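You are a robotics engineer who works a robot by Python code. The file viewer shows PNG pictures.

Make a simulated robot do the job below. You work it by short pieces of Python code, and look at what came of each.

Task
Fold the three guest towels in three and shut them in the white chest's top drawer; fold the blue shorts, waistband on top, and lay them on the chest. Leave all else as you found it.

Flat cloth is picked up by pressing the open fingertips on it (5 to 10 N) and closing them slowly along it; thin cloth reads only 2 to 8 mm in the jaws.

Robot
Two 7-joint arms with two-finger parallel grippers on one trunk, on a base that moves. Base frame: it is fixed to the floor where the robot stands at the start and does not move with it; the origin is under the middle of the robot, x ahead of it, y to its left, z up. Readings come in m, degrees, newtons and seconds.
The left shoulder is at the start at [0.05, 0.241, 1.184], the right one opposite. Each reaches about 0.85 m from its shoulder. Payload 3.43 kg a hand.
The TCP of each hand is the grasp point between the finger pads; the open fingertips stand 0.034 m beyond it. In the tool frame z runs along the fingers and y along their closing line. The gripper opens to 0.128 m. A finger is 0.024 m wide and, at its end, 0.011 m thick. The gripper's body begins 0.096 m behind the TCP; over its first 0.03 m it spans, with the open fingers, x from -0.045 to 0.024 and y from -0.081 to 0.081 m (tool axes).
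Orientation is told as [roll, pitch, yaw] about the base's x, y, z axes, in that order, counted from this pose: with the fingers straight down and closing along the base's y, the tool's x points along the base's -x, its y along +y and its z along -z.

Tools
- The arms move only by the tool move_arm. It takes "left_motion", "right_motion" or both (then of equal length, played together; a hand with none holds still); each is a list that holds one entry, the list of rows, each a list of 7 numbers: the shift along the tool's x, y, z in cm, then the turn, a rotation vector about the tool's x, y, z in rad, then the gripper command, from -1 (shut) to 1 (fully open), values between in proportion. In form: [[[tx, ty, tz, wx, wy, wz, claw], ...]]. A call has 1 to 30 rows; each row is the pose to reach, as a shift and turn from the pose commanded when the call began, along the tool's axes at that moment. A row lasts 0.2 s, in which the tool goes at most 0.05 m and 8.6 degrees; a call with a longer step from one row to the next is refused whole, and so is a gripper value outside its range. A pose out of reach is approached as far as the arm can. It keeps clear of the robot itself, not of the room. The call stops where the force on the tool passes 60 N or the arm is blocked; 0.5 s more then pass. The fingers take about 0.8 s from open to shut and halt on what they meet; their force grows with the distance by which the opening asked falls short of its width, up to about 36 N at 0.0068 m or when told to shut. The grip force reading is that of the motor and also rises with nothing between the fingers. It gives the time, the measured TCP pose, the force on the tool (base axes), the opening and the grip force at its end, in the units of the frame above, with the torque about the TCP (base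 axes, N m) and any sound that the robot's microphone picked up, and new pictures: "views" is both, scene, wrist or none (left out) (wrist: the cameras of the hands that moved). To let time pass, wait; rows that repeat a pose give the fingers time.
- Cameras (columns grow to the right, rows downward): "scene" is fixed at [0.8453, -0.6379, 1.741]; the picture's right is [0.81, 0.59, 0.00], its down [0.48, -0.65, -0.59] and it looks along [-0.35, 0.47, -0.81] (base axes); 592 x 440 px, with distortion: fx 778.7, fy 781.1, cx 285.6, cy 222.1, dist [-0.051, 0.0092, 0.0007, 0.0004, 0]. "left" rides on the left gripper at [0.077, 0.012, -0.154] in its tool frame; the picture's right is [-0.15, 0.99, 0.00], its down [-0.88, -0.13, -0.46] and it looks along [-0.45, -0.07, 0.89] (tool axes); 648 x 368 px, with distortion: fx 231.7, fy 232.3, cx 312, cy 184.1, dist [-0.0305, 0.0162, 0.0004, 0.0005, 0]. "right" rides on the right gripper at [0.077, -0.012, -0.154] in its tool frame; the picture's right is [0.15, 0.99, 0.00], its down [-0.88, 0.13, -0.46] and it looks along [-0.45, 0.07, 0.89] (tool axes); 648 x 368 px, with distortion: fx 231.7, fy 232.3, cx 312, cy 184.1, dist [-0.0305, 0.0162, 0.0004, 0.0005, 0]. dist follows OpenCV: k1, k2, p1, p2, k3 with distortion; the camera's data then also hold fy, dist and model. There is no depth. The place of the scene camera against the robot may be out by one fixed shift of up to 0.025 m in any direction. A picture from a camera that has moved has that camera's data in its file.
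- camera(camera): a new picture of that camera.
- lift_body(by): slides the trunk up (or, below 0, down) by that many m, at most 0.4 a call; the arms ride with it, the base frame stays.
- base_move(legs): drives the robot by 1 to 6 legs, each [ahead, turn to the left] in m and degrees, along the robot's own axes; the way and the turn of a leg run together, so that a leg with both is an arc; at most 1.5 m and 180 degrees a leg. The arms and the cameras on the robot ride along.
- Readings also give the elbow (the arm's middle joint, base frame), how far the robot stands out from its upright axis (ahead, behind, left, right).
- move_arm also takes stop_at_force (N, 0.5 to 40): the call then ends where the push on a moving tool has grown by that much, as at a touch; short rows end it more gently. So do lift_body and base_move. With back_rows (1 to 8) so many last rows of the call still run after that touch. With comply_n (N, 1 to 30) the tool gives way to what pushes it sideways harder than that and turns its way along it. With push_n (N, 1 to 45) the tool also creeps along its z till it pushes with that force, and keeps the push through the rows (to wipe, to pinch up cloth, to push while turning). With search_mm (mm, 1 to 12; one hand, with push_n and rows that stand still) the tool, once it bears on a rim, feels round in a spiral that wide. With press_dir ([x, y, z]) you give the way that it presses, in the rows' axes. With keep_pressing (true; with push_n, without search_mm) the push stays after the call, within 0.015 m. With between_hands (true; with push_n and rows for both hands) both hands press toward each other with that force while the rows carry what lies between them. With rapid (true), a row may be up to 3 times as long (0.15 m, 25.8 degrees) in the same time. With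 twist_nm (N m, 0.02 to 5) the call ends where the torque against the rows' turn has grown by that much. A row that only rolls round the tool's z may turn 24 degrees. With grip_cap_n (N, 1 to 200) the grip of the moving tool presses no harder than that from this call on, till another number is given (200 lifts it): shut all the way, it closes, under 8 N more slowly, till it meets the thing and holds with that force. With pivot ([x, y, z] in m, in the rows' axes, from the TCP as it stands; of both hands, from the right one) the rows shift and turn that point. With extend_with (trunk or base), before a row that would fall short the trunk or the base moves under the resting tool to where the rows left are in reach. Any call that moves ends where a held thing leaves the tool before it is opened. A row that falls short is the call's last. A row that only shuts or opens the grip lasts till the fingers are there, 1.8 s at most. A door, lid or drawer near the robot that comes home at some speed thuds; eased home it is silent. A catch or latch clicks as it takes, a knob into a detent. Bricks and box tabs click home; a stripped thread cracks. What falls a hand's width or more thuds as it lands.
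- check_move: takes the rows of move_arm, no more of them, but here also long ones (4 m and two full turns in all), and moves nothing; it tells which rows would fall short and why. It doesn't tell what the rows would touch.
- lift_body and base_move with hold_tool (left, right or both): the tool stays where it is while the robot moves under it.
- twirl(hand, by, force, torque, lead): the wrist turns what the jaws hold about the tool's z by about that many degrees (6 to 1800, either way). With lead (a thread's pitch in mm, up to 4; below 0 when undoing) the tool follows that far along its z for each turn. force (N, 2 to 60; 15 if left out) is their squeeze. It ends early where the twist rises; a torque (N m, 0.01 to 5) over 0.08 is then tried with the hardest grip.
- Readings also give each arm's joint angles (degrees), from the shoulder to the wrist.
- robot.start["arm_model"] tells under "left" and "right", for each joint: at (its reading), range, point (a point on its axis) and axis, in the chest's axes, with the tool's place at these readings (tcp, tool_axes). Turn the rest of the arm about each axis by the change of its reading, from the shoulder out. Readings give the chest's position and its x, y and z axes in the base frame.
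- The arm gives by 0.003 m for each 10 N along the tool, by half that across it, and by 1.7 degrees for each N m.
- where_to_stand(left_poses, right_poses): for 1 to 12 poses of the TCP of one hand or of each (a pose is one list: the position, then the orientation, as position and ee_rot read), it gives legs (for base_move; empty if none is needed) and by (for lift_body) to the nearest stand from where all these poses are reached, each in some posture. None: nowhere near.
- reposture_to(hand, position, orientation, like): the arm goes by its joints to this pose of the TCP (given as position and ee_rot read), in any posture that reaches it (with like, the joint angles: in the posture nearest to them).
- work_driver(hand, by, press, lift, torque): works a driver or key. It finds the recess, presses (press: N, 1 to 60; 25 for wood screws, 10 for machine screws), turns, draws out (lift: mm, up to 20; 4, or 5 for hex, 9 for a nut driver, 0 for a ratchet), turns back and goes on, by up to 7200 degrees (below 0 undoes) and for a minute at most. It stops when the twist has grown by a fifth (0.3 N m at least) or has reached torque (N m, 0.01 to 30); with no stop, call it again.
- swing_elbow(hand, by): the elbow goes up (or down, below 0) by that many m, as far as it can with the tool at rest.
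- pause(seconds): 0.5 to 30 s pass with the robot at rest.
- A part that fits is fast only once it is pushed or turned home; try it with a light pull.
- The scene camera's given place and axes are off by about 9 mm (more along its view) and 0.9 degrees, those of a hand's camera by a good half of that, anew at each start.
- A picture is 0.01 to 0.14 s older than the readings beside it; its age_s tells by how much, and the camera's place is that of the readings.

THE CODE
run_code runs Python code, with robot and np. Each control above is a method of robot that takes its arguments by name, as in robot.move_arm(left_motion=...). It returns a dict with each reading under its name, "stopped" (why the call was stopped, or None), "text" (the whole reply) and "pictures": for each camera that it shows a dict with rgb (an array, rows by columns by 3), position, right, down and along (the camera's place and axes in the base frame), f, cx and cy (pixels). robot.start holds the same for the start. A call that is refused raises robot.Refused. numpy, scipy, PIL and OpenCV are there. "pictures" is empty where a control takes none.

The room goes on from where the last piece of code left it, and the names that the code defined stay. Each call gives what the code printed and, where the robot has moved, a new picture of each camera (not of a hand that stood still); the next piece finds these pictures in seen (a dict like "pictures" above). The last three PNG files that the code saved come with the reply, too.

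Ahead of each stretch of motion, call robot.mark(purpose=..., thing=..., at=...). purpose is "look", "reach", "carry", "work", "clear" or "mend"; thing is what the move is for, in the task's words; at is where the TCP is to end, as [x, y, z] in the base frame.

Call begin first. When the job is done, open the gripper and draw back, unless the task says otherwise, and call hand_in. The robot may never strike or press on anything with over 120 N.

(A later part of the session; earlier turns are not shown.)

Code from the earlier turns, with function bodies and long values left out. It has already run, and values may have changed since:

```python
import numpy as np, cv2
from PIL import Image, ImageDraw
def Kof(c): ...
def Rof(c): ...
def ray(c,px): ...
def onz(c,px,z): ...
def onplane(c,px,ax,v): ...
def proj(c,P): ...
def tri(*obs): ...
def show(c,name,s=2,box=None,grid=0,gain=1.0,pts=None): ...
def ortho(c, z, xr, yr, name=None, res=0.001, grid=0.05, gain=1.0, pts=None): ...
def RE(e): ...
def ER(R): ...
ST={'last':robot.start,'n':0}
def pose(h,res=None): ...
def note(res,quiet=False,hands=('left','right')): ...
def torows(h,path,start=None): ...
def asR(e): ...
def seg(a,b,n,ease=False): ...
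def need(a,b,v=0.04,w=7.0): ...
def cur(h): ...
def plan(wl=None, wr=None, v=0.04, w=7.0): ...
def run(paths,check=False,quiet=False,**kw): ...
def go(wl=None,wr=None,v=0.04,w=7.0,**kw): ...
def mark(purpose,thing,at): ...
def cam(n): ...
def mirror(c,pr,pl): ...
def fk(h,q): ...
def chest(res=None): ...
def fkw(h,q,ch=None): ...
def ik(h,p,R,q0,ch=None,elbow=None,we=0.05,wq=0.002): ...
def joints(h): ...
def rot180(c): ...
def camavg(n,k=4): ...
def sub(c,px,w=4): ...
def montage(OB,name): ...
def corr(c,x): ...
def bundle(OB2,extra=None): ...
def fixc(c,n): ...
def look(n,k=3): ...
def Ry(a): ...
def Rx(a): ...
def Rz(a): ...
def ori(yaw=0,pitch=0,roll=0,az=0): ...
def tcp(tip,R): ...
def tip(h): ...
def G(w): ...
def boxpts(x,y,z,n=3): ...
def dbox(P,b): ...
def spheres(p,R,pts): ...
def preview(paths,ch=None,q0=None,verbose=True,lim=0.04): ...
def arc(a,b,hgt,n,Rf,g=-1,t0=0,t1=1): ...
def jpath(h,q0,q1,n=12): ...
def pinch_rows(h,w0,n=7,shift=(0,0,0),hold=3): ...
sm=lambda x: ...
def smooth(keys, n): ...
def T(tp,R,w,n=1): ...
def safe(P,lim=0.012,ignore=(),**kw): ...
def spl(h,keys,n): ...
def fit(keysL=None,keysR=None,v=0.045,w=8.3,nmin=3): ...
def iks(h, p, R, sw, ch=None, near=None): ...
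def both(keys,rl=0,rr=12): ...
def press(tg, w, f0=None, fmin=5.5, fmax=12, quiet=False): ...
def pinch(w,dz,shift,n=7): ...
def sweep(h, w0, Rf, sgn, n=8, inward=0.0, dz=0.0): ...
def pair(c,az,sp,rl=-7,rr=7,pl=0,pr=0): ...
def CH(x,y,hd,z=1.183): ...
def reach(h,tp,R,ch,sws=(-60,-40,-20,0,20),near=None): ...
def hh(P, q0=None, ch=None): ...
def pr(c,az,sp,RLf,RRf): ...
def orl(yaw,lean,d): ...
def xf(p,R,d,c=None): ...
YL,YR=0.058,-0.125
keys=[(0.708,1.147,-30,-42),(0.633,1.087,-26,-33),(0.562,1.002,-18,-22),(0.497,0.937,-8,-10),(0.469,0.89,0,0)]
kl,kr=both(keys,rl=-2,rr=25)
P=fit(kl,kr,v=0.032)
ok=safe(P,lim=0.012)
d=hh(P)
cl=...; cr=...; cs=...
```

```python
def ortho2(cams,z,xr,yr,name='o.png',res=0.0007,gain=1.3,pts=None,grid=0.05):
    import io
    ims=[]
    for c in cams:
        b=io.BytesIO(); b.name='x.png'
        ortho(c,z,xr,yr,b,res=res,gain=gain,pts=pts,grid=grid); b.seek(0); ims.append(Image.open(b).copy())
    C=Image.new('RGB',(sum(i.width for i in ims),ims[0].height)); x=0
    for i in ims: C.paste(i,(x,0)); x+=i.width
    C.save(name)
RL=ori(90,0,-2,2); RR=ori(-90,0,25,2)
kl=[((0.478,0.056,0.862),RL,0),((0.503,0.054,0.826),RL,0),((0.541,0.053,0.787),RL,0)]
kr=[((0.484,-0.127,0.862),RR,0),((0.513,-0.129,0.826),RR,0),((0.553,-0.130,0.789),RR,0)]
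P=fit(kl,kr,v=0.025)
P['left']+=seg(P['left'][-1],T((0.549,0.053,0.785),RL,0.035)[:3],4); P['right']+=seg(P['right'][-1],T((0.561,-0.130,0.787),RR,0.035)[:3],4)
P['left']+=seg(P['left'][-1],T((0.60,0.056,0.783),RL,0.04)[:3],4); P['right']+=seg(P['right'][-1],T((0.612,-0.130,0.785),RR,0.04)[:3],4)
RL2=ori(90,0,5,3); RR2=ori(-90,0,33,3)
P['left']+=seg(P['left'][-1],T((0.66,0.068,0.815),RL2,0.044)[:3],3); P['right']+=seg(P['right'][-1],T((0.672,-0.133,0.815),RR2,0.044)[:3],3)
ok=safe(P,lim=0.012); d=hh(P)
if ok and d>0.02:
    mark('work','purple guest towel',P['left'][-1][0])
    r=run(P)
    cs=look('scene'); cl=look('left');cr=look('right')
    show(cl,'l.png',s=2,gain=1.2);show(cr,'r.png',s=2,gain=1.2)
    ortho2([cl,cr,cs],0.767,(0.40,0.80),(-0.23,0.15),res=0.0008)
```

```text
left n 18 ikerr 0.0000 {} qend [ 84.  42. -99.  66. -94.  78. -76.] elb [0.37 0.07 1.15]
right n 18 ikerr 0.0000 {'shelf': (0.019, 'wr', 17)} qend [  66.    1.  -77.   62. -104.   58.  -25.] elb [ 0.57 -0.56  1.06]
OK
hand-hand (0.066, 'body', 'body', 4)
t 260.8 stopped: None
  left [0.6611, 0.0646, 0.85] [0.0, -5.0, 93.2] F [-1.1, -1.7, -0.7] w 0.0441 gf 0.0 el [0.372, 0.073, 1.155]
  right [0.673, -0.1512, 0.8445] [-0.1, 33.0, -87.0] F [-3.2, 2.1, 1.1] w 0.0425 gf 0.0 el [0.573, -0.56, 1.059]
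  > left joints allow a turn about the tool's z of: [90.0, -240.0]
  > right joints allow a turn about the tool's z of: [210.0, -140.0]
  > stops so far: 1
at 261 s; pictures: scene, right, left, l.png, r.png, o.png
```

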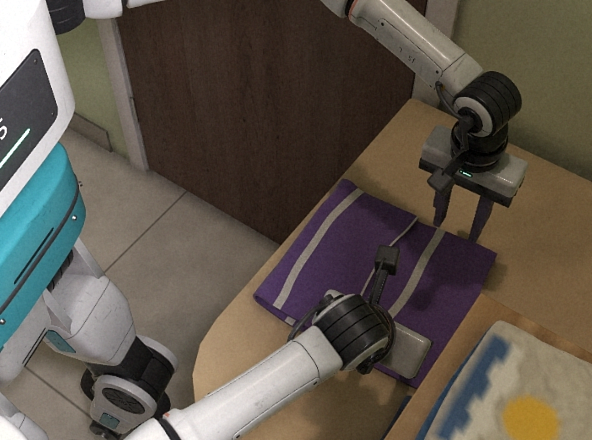

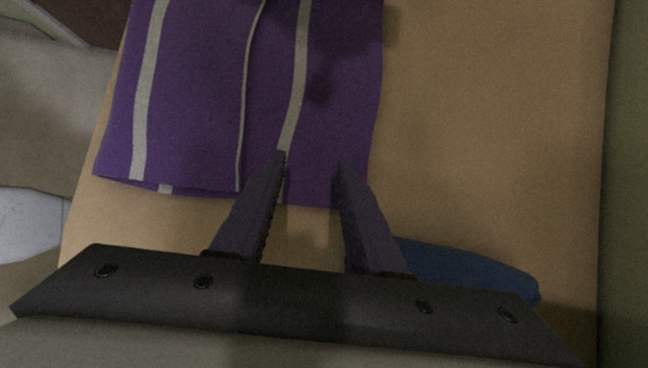

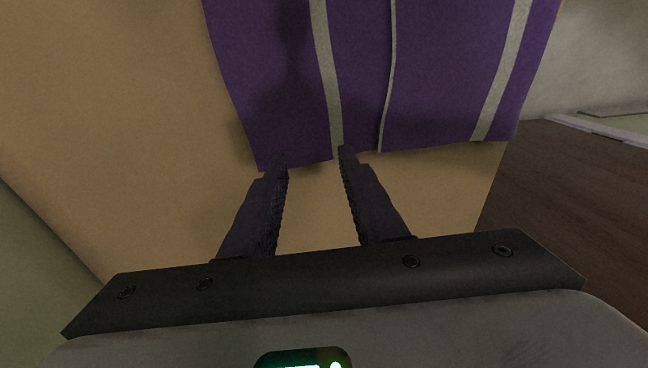

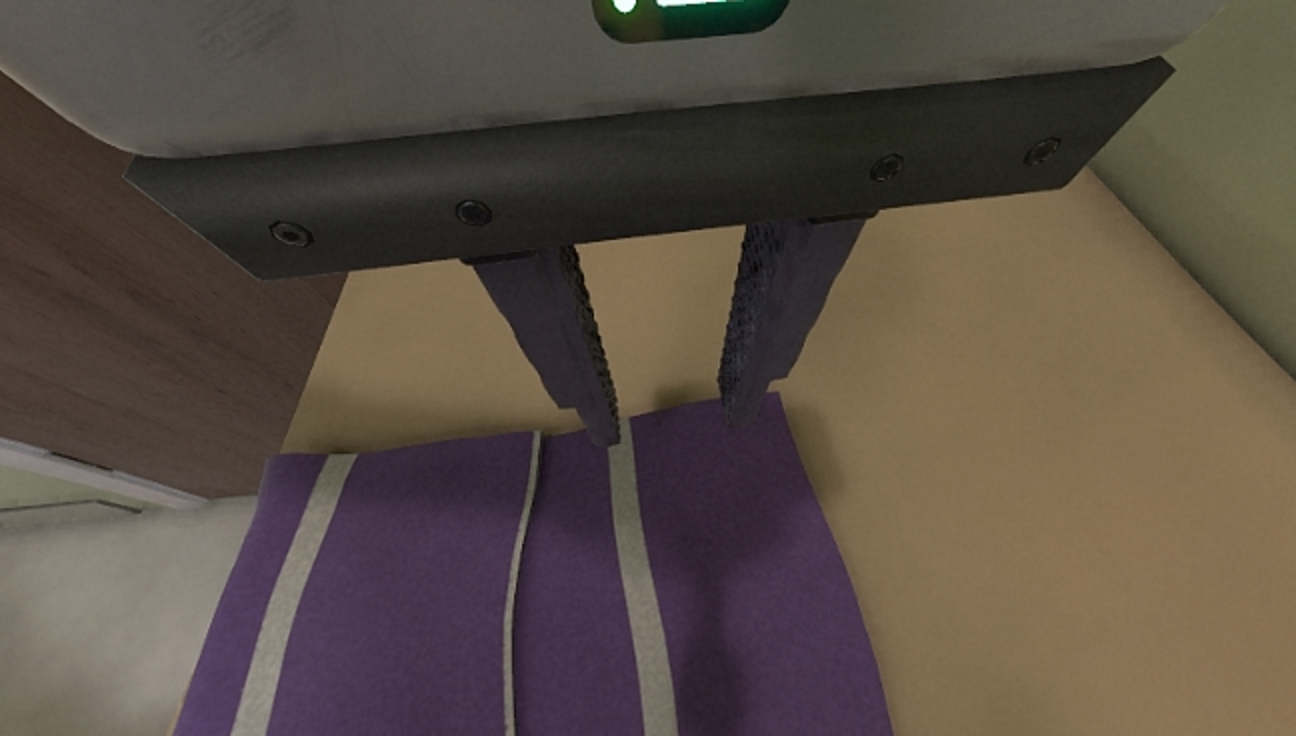

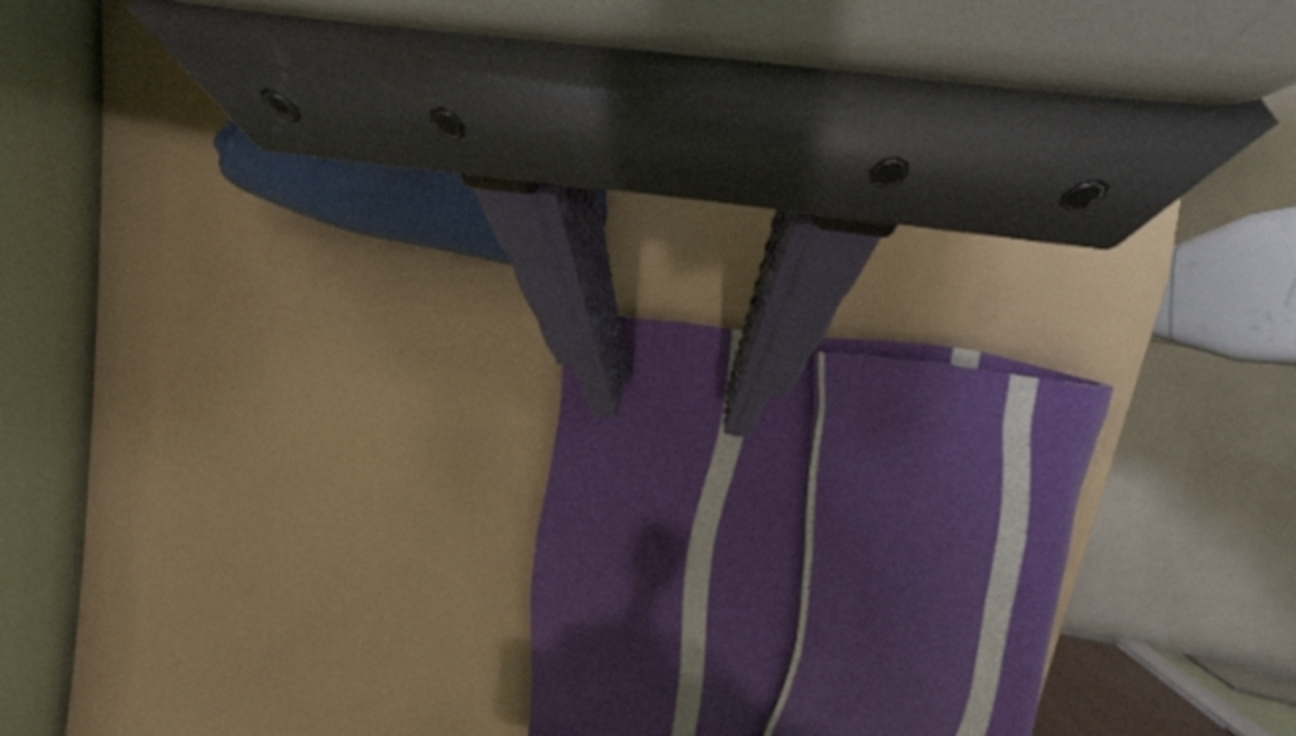

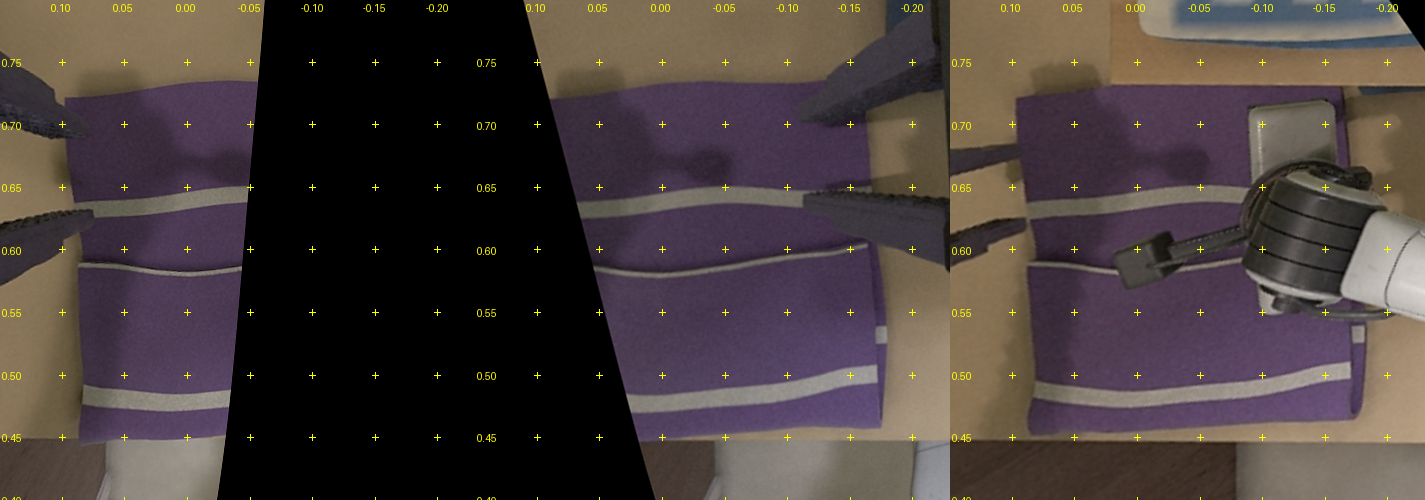

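```python
RL=ori(90,0,4,3); RR=ori(-90,0,34,3)
tL=np.array([0.6965,0.071,0.7640]); tR=np.array([0.7085,-0.127,0.7675])
wl=[T(tL+[-0.004,0,0.02],RL,0.044),T(tL+[0,0,0.006],RL,0.044,1),T(tL,RL,0.044,2),T(tL,RL,0.044,2)]
wr=[T(tR+[-0.006,0,0.018],RR,0.044),T(tR+[0,0,0.006],RR,0.044,1),T(tR,RR,0.044,2),T(tR,RR,0.044,2)]
P=plan(wl,wr,v=0.03)
ok=safe(P,lim=0.011)
if ok:
    f0={h:ST['last'][h+'_ft_force'][2] for h in ('left','right')}
    mark('reach','purple guest towel',tcp(tL,RL))
    r=run(P); print({h:round(r[h+'_ft_force'][2]-f0[h],1) for h in f0},tip('left'),tip('right'))
    cl=look('left');cr=look('right')
    show(cl,'l.png',s=3,box=(200,130,460,290),gain=1.5);show(cr,'r.png',s=3,box=(200,130,460,290),gain=1.5)
```

```text
left n 7 ikerr 0.0000 {} qend [ 78.  31. -98.  44. -91.  73. -86.] elb [0.41 0.03 1.12]
right n 7 ikerr 0.0000 {'shelf': (0.005, 'wr', 1)} qend [ 63.  -6. -75.  41. -98.  54. -42.] elb [ 0.55 -0.52  1.05]
NOT OK
at 261 s; pictures: scene
```

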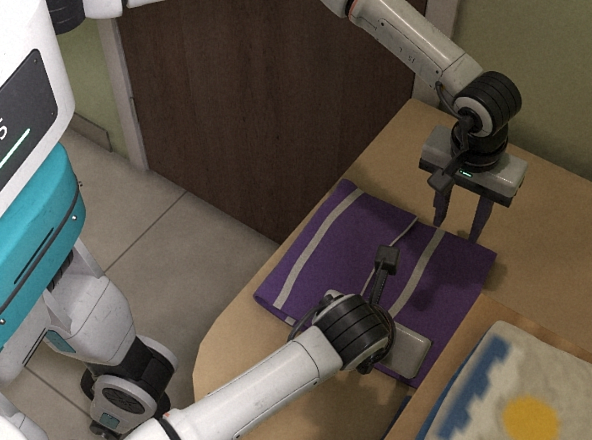

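```python
RL=ori(90,0,4,3); RR=ori(-90,0,39,0)
tL=np.array([0.6965,0.071,0.7640]); tR=np.array([0.7085,-0.127,0.7680])
wl=[T(tL+[-0.006,0,0.018],RL,0.044),T(tL+[0,0,0.006],RL,0.044,1),T(tL,RL,0.044,2),T(tL,RL,0.044,2)]
wr=[T(tR+[-0.010,0,0.016],RR,0.044),T(tR+[0,0,0.006],RR,0.044,1),T(tR,RR,0.044,2),T(tR,RR,0.044,2)]
P=plan(wl,wr,v=0.03)
ok=safe(P,lim=0.014)
if ok:
    f0={h:ST['last'][h+'_ft_force'][2] for h in ('left','right')}
    mark('reach','purple guest towel',tcp(tL,RL))
    r=run(P); print({h:round(r[h+'_ft_force'][2]-f0[h],1) for h in f0},tip('left'),tip('right'))
    cl=look('left');cr=look('right')
    show(cl,'l.png',s=3,box=(200,130,460,290),gain=1.5);show(cr,'r.png',s=3,box=(200,130,460,290),gain=1.5)
```

```text
left n 7 ikerr 0.0000 {} qend [ 78.  31. -98.  44. -91.  73. -86.] elb [0.41 0.03 1.12]
right n 7 ikerr 0.0000 {'shelf': (0.017, 'wr', 0)} qend [  60.   -1.  -74.   49. -100.   48.  -38.] elb [ 0.56 -0.55  1.03]
OK
t 262.3 stopped: None
  left [0.6962, 0.0684, 0.799] [-0.2, -4.1, 92.9] F [0.5, -0.6, 1.5] w 0.0441 gf 0.1 el [0.41, 0.032, 1.122]
  right [0.7083, -0.1485, 0.7973] [0.2, 39.3, -89.8] F [-4.7, -0.5, 7.6] w 0.0429 gf 0.4 el [0.556, -0.552, 1.032]
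  > left joints allow a turn about the tool's z of: [80.0, -250.0]
  > right joints allow a turn about the tool's z of: [210.0, -130.0]
  > stops so far: 1
{'left': 2.2, 'right': 6.5} [0.6962 0.0708 0.7651] [ 0.7083 -0.127   0.771 ]
at 262 s; pictures: scene, right, left, l.png, r.png
```

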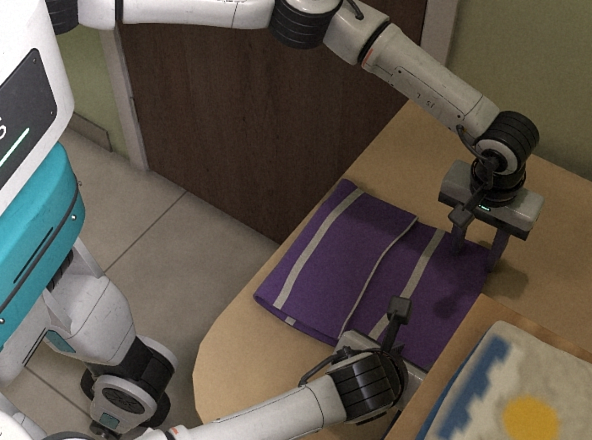

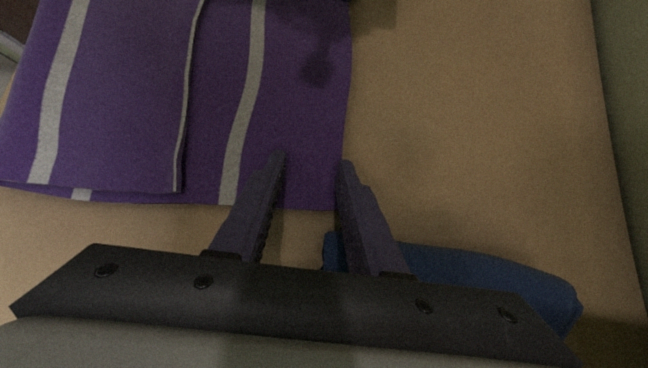

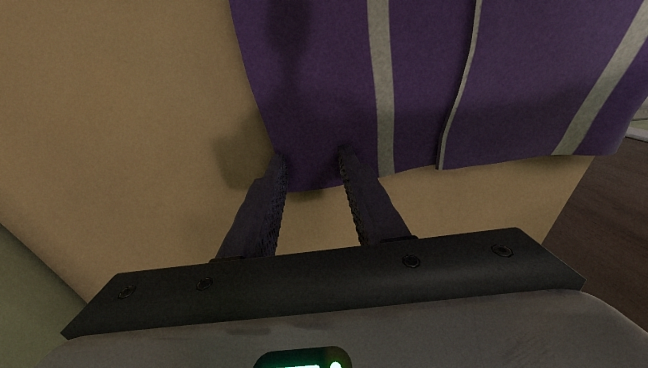

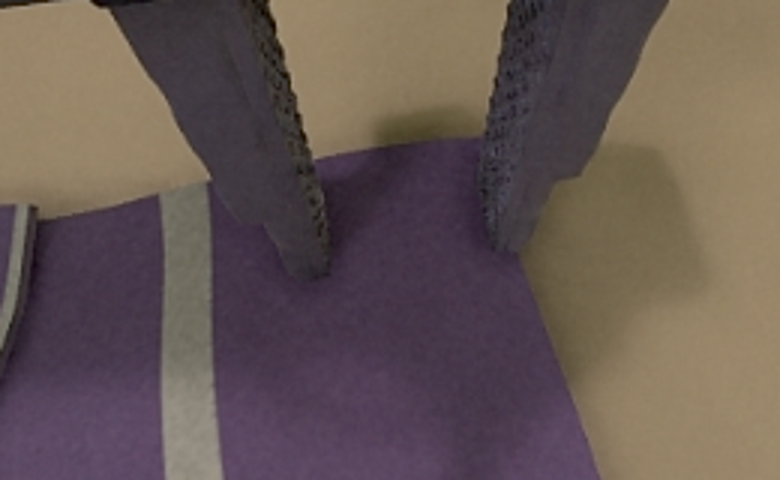

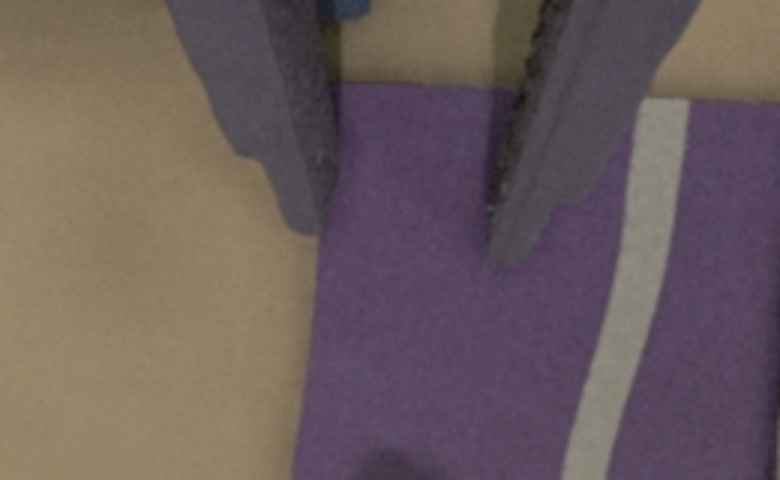

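```python
mark('work','purple guest towel',tcp(tL+[-0.012,0,0],RL))
r=pinch({'left':0.044,'right':0.044},{'left':-0.0018,'right':-0.0004},{'left':np.array([-0.012,-0.0006,0]),'right':np.array([-0.012,0,0])})
cl=look('left');cr=look('right')
show(cl,'l.png',s=3,box=(200,130,460,290),gain=1.5);show(cr,'r.png',s=3,box=(200,130,460,290),gain=1.5)
print(tip('left'),tip('right'))
```

```text
t 265.0 stopped: None
  left [0.6859, 0.0677, 0.7983] [-0.5, -4.1, 92.8] F [2.3, -1.6, 2.7] w 0.0062 gf 5.5 el [0.398, 0.045, 1.125]
  right [0.6992, -0.1481, 0.7973] [0.8, 39.5, -89.5] F [-1.2, 1.6, 7.7] w 0.0059 gf 5.5 el [0.557, -0.559, 1.029]
  > left joints allow a turn about the tool's z of: [80.0, -250.0]
  > right joints allow a turn about the tool's z of: [210.0, -130.0]
  > stops so far: 1
[0.6861 0.0701 0.7644] [ 0.6995 -0.1265  0.7711]
at 265 s; pictures: scene, right, left, l.png, r.png
```

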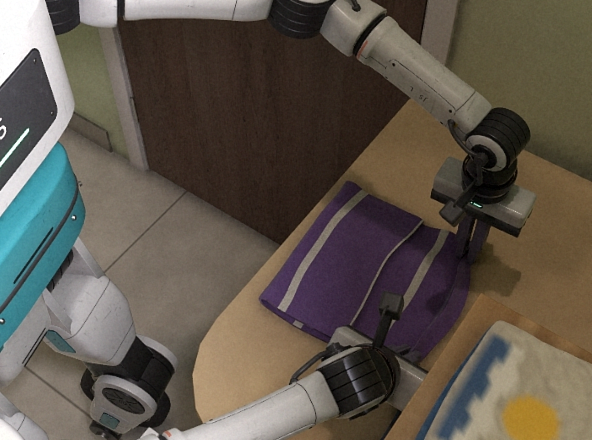

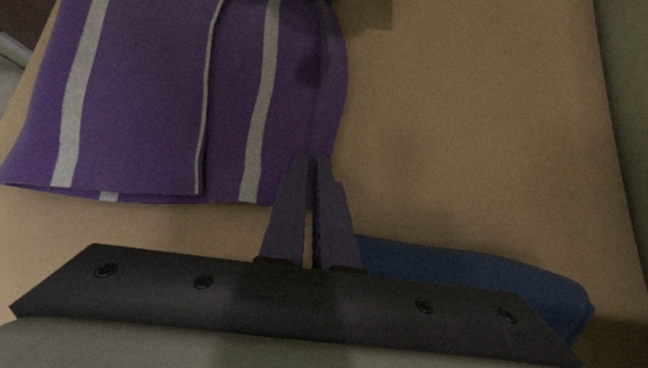

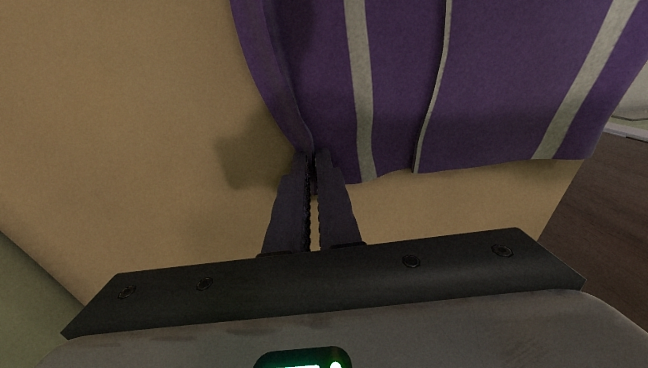

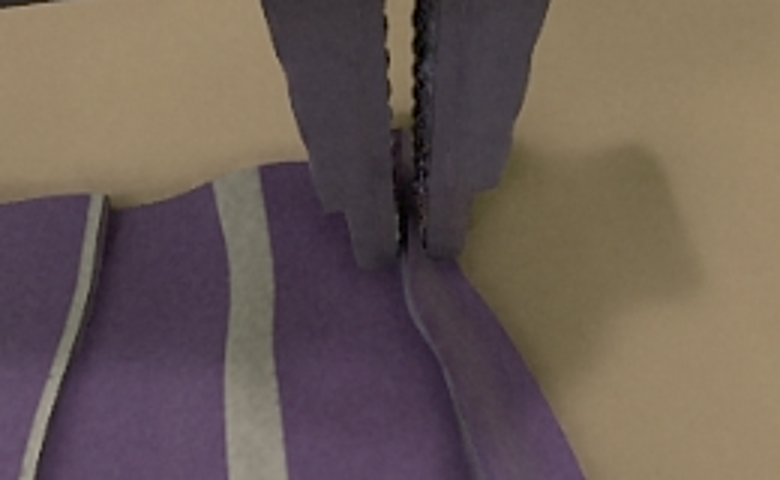

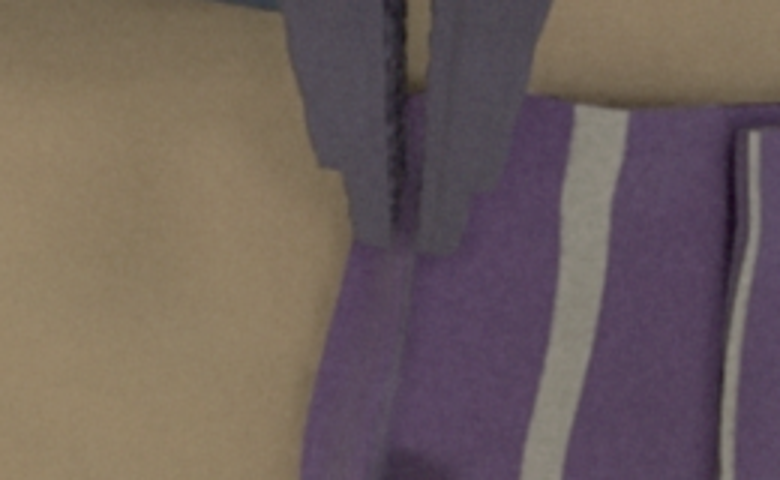

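```python
aL=tip('left'); aR=tip('right')
bL=np.array([0.509,0.060,0.787]); bR=np.array([0.526,-0.135,0.792])
P={'left':arc(aL,bL,0.074,12,lambda t:RL),'right':arc(aR,bR,0.074,12,lambda t:ori(-90,-6*np.sin(np.pi*min(1,1.5*t)),39-4*t,3*t))}
RRe=P['right'][-1][1]
P['left']+=seg(P['left'][-1],T(bL+[-0.008,0,0.0],RL,0.035)[:3],4); P['right']+=seg(P['right'][-1],T(bR+[-0.008,0,0.0],RRe,0.035)[:3],4)
P['left']+=seg(P['left'][-1],T(bL+[-0.058,-0.002,0.0],RL,0.04)[:3],4); P['right']+=seg(P['right'][-1],T(bR+[-0.058,-0.002,0.0],RRe,0.04)[:3],4)
P['left']+=seg(P['left'][-1],T(bL+[-0.05,0.004,0.06],ori(78,0,0,3),0.055)[:3],3); P['right']+=seg(P['right'][-1],T(bR+[-0.05,-0.008,0.06],ori(-78,0,24,3),0.055)[:3],3)
ok=safe(P,lim=0.014); d=hh(P)
if ok and d>0.02:
    mark('work','purple guest towel',tcp(bL,RL))
    r=run(P)
    cs=look('scene'); cl=look('left');cr=look('right')
    show(cl,'l.png',s=2,gain=1.2);show(cr,'r.png',s=2,gain=1.2)
    ortho2([cl,cr,cs],0.775,(0.40,0.80),(-0.23,0.15),res=0.0008)
```

```text
left n 23 ikerr 0.0000 {} qend [  88.   81. -100.  113.  -95.   79.  -81.] elb [0.17 0.14 1.18]
right n 23 ikerr 0.0000 {'shelf': (0.028, 'wr', 0)} qend [  67.   -3.  -85.   96. -119.   75.    6.] elb [ 0.57 -0.54  1.06]
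OK
hand-hand (0.073, 'body', 'body', 22)
t 270.3 stopped: None
  left [0.4575, 0.0642, 0.8798] [0.0, -0.1, 81.0] F [-0.2, -0.1, -0.6] w 0.055 gf 0.1 el [0.173, 0.138, 1.176]
  right [0.4757, -0.157, 0.8816] [4.5, 23.0, -74.1] F [-2.3, 1.3, 1.1] w 0.0554 gf 0.1 el [0.569, -0.537, 1.069]
  > left joints allow a turn about the tool's z of: [90.0, -250.0]
  > right joints allow a turn about the tool's z of: [190.0, -180.0]
  > stops so far: 1
at 270 s; pictures: scene, right, left, l.png, r.png, o.png
```

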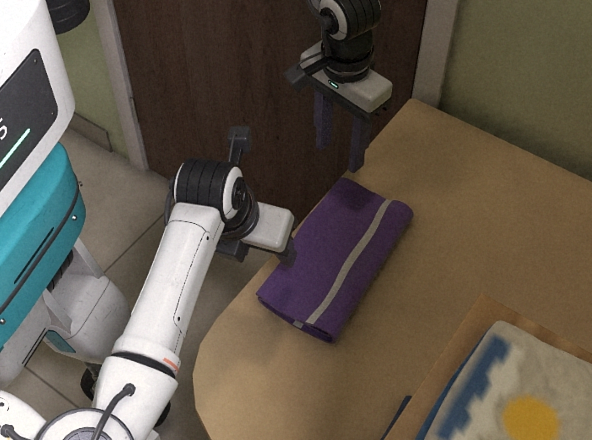

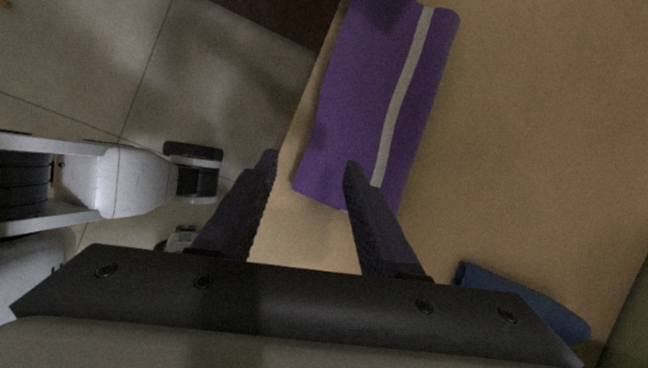

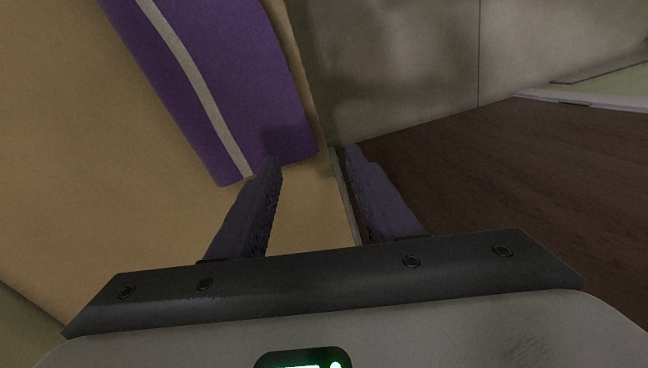

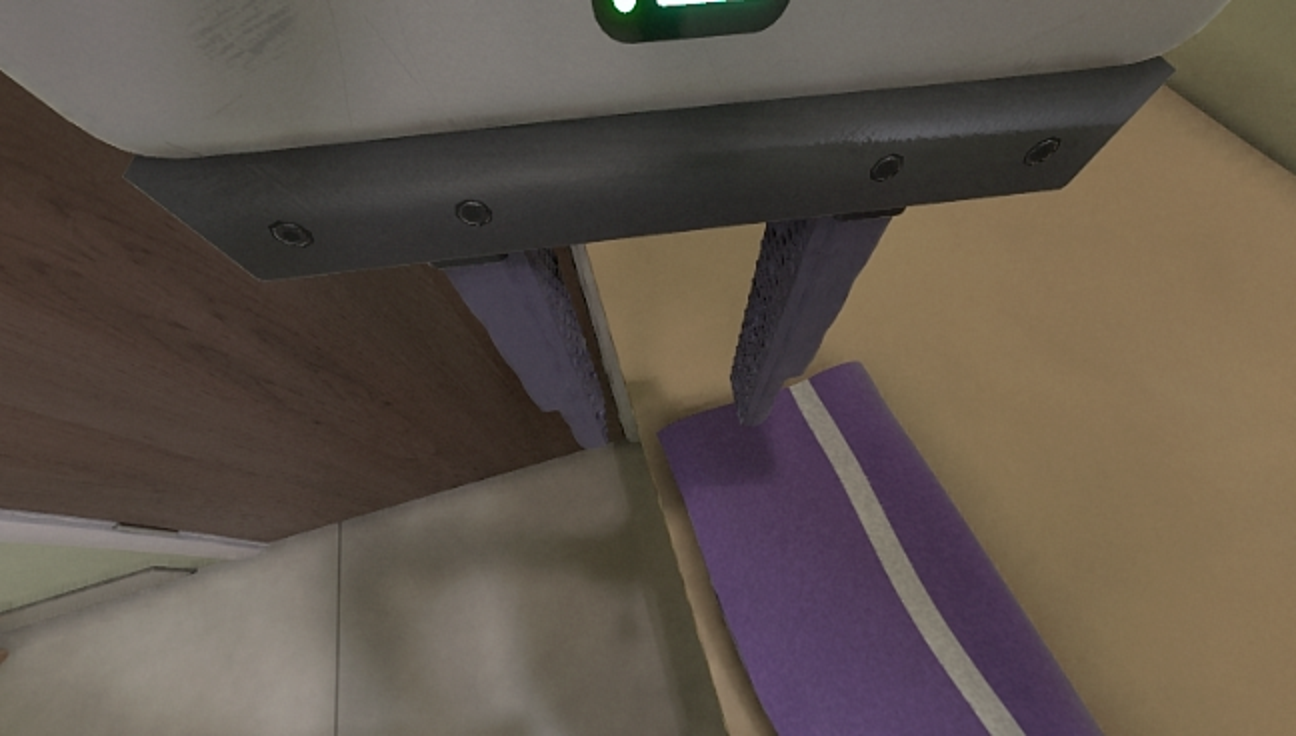

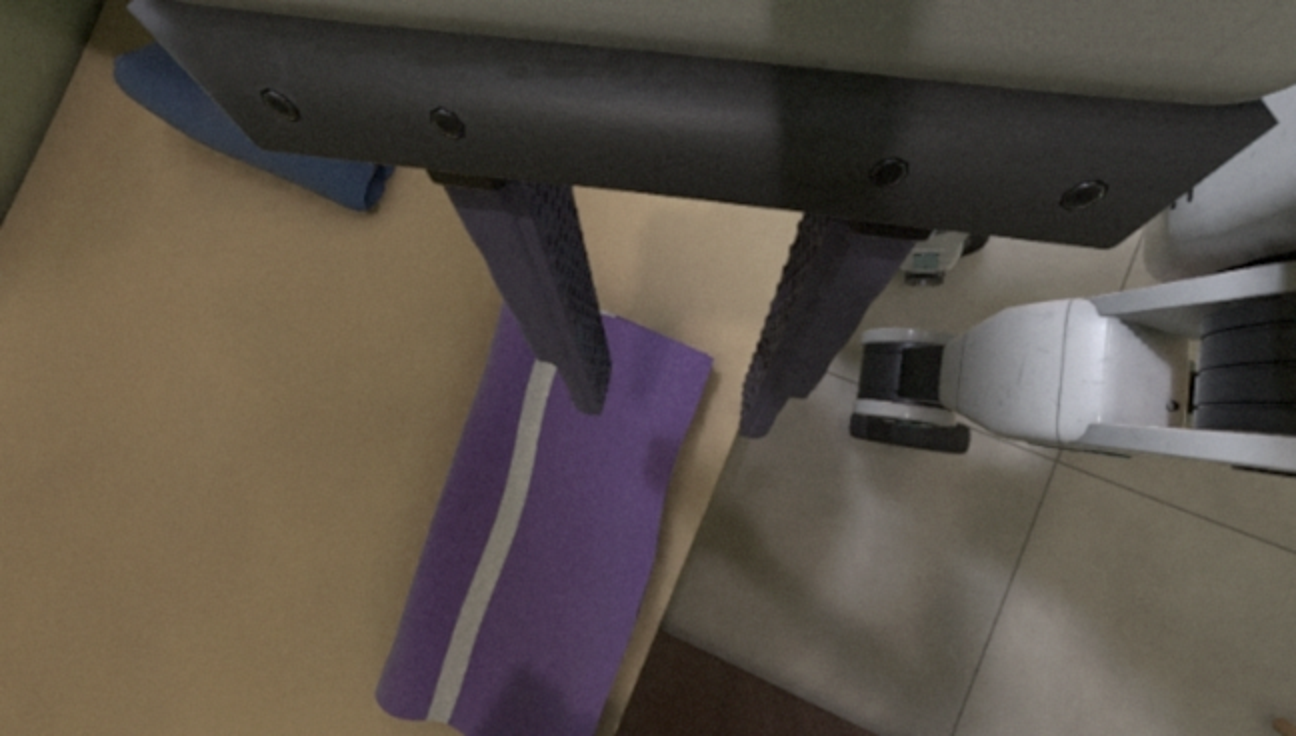

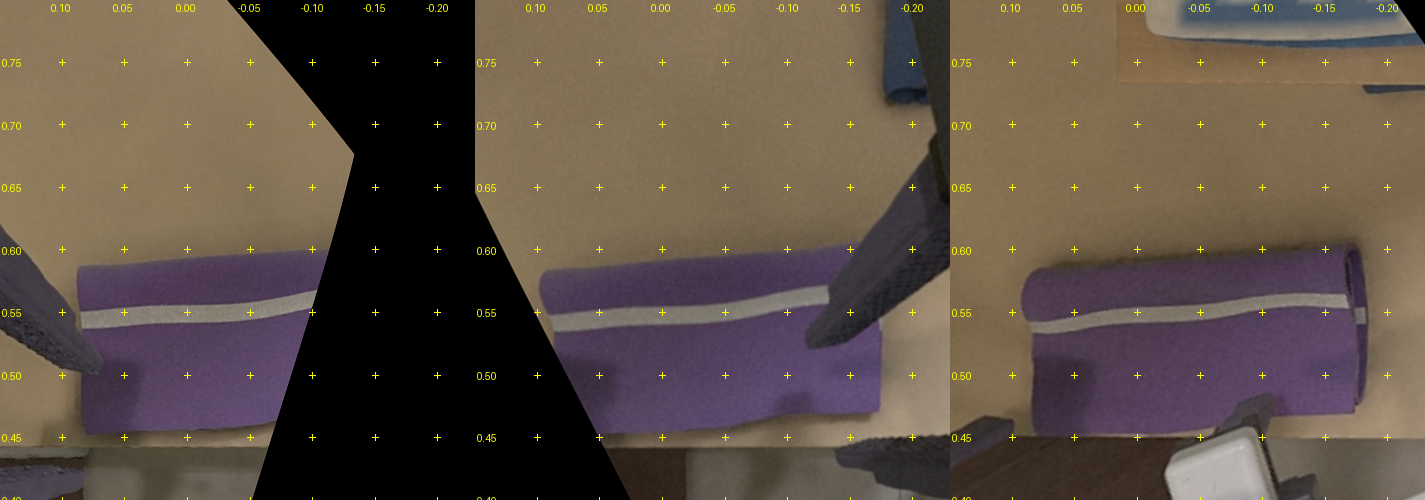

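```python
az=4
eL=np.array([0.520,0.0845]); eR=np.array([0.538,-0.179]); u=np.array([-np.sin(np.radians(az)),np.cos(np.radians(az))])
w=0.055
RL=ori(0,0,-4.5,az); RR=ori(0,0,4.5,az)
tL=np.array([*(eL-u*(w/2-0.005)),0.7635]); tR=np.array([*(eR+u*(w/2-0.005)),0.7635])
kl=[(tL+[-0.025,0,0.075],ori(40,0,-2,az),w),(tL+[0,0,0.035],RL,w)]
kr=[(tR+[-0.025,0,0.075],ori(-40,0,12,az),w),(tR+[0,0,0.035],RR,w)]
P=fit(kl,kr,v=0.03)
P['left']+=[P['left'][-1]];P['right']+=[P['right'][-1]]
ok=safe(P,lim=0.014); d=hh(P)
if ok and d>0.02:
    mark('reach','purple guest towel',tcp(tL,RL))
    r=run(P)
    cl=look('left');cr=look('right')
    show(cl,'l.png',s=2,gain=1.2);show(cr,'r.png',s=2,gain=1.2)
    ortho2([cl,cr],0.768,(0.42,0.66),(-0.23,0.15),res=0.0005,pts=[tL+np.r_[u,0]*w/2,tL-np.r_[u,0]*w/2,tR+np.r_[u,0]*w/2,tR-np.r_[u,0]*w/2])
```

```text
left n 13 ikerr 0.0000 {} qend [  84.   69. -103.   96.  -90.   71. -163.] elb [0.24 0.13 1.16]
right n 13 ikerr 0.0000 {} qend [  76.  -15.  -95.   66. -102.   79.  -88.] elb [ 0.55 -0.48  1.11]
OK
hand-hand (0.067, 'body', 'body', 1)
t 273.2 stopped: None
  left [0.5218, 0.0645, 0.8319] [-4.6, 0.4, 3.9] F [-0.6, -2.0, -0.6] w 0.055 gf 0.0 el [0.241, 0.133, 1.162]
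  right [0.5359, -0.1588, 0.832] [4.7, 0.0, 4.1] F [-0.8, 1.1, 1.6] w 0.0554 gf 0.1 el [0.552, -0.475, 1.11]
  > left joints allow a turn about the tool's z of: [0.0, -330.0]
  > right joints allow a turn about the tool's z of: [220.0, -80.0]
  > stops so far: 1
at 273 s; pictures: scene, right, left, l.png, r.png, o.png
```

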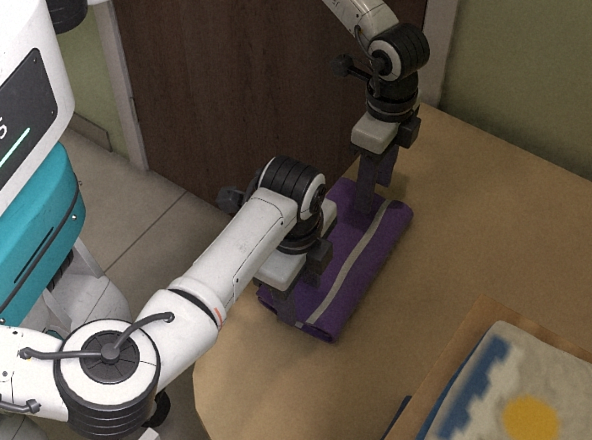

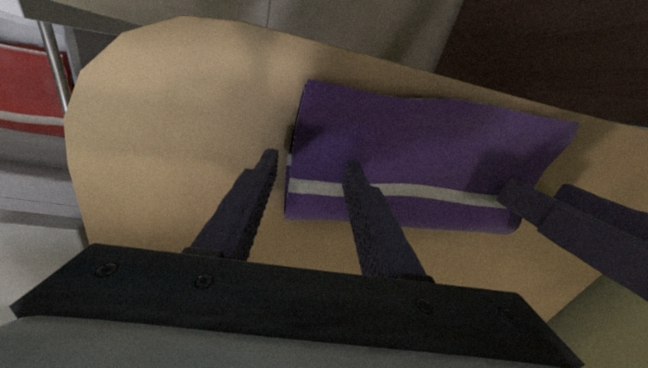

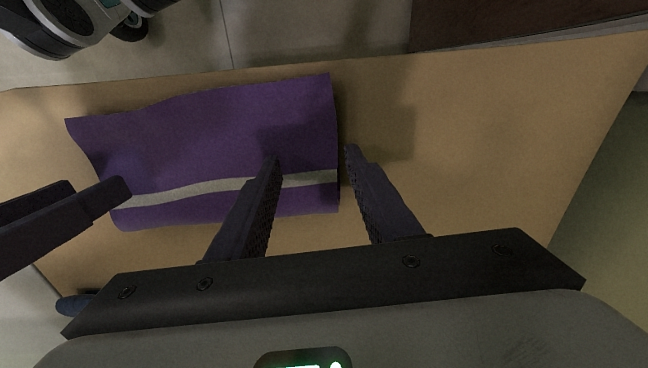

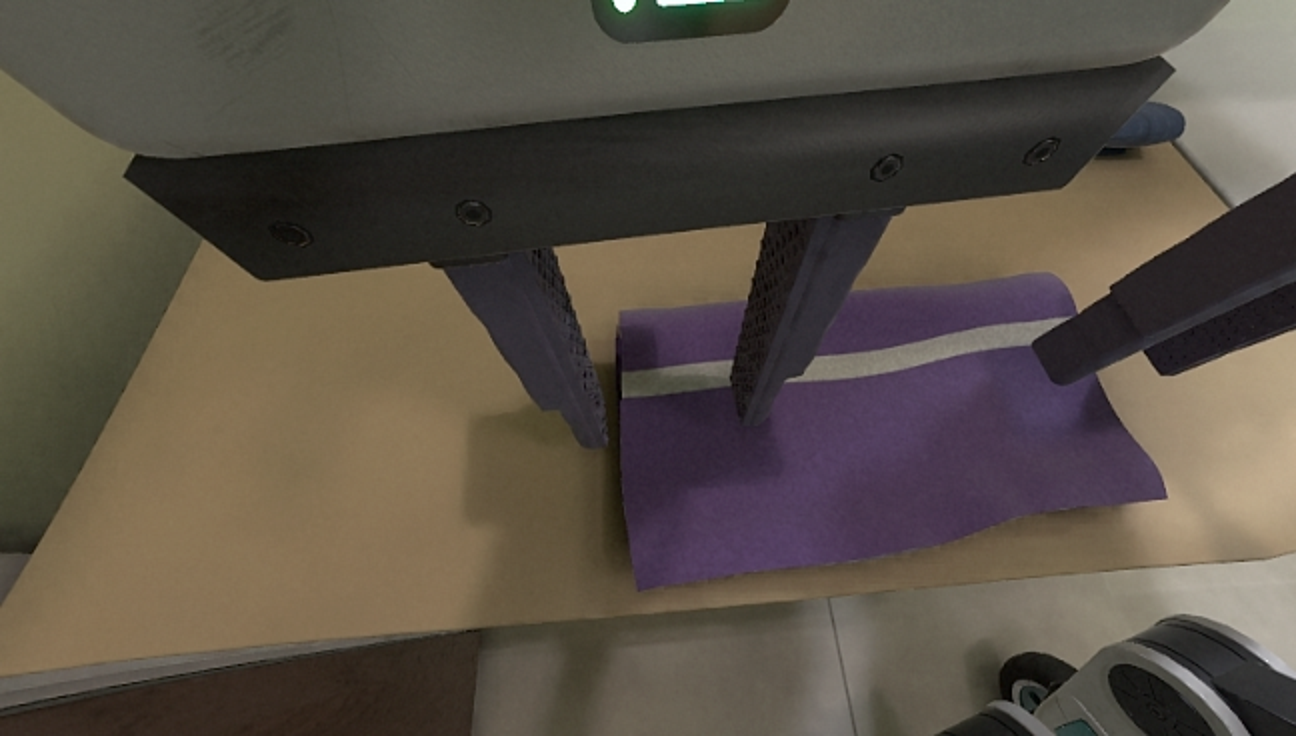

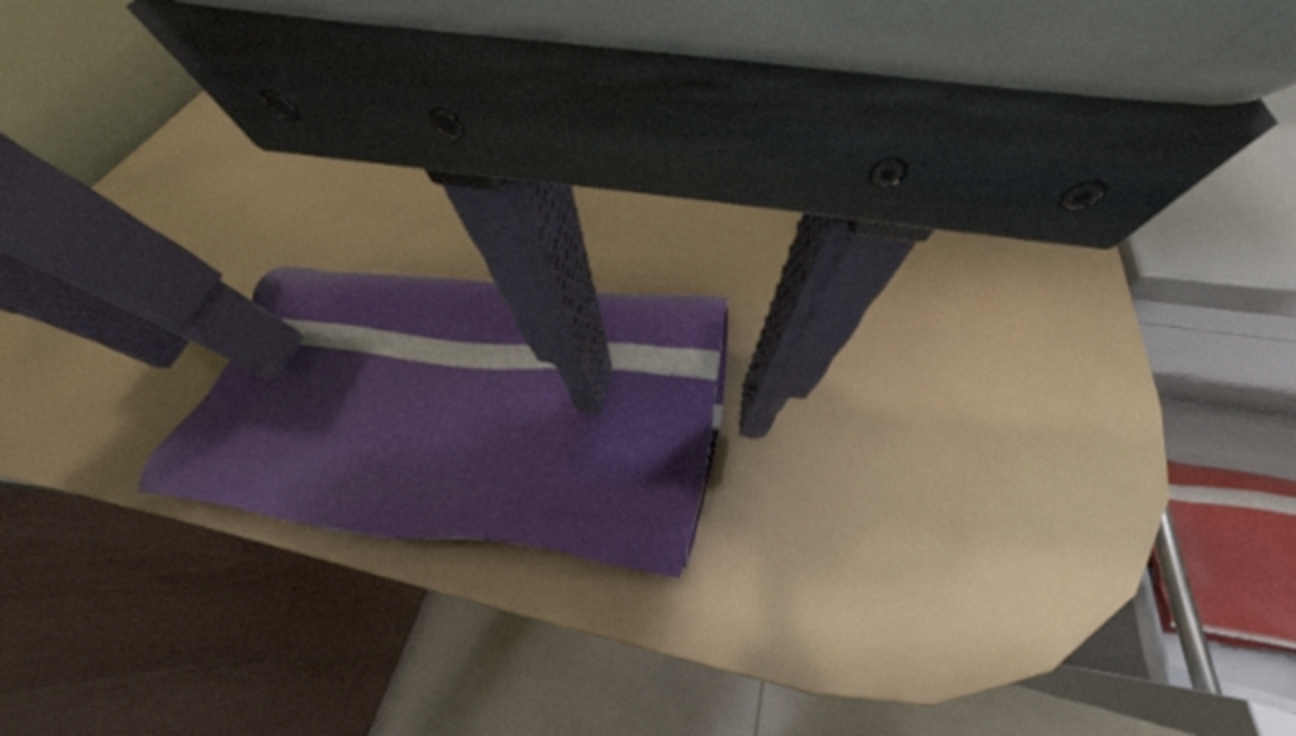

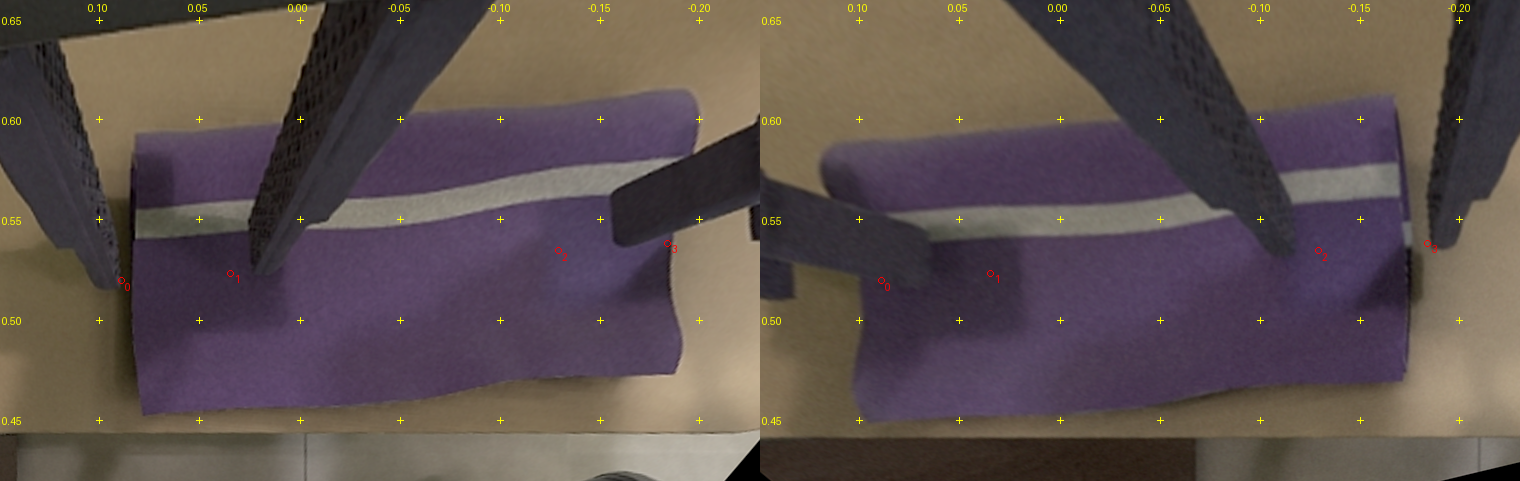

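```python
tR[1]+=0.003; tL[1]-=0.0005
f0={h:ST['last'][h+'_ft_force'][2] for h in ('left','right')}
r=go([T(tL+[0,0,0.008],RL,w,2),T(tL,RL,w,2),T(tL,RL,w,2)],[T(tR+[0,0,0.008],RR,w,2),T(tR,RR,w,2),T(tR,RR,w,2)])
F={h:round(r[h+'_ft_force'][2]-f0[h],1) for h in f0}; print(F,tip('left'),tip('right'))
if all(5<f<17 for f in F.values()):
    mark('work','purple guest towel',tcp(tL-np.r_[u,0]*0.022,RL))
    P={'left':sweep('left',w,lambda a,t:ori(0,0,-(4.5+5.5*t),az),-1),'right':sweep('right',w,lambda a,t:ori(0,0,4.5+5.5*t,az),1)}
    r=run(P); print(tip('left'),tip('right'))
cl=look('left');cr=look('right')
show(cl,'l.png',s=2,gain=1.2);show(cr,'r.png',s=2,gain=1.2)
```

```text
t 274.5 stopped: None
  left [0.521, 0.0642, 0.8005] [-4.5, -0.1, 3.9] F [-0.7, 0.5, 5.3] w 0.055 gf 0.0 el [0.249, 0.131, 1.156]
  right [0.5377, -0.1566, 0.8001] [4.7, -0.1, 3.9] F [-1.5, -0.6, 8.9] w 0.0554 gf 0.0 el [0.543, -0.47, 1.094]
  > left joints allow a turn about the tool's z of: [0.0, -330.0]
  > right joints allow a turn about the tool's z of: [120.0, -80.0]
  > stops so far: 1
{'left': 5.9, 'right': 7.3} [0.5212 0.0615 0.7666] [ 0.5376 -0.1538  0.7662]
t 276.9 stopped: None
  left [0.5253, 0.0475, 0.8027] [-9.8, -0.6, 4.1] F [1.3, 3.7, 6.4] w 0.0101 gf 35.4 el [0.247, 0.131, 1.153]
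  right [0.5358, -0.139, 0.8016] [9.6, -0.1, 3.9] F [-0.6, -2.5, 8.2] w 0.0097 gf 34.8 el [0.544, -0.473, 1.091]
  > left joints allow a turn about the tool's z of: [0.0, -340.0]
  > right joints allow a turn about the tool's z of: [140.0, -80.0]
  > stops so far: 1
[0.5261 0.0418 0.7692] [ 0.5355 -0.1333  0.7681]
at 278 s; pictures: scene, right, left, l.png, r.png
```

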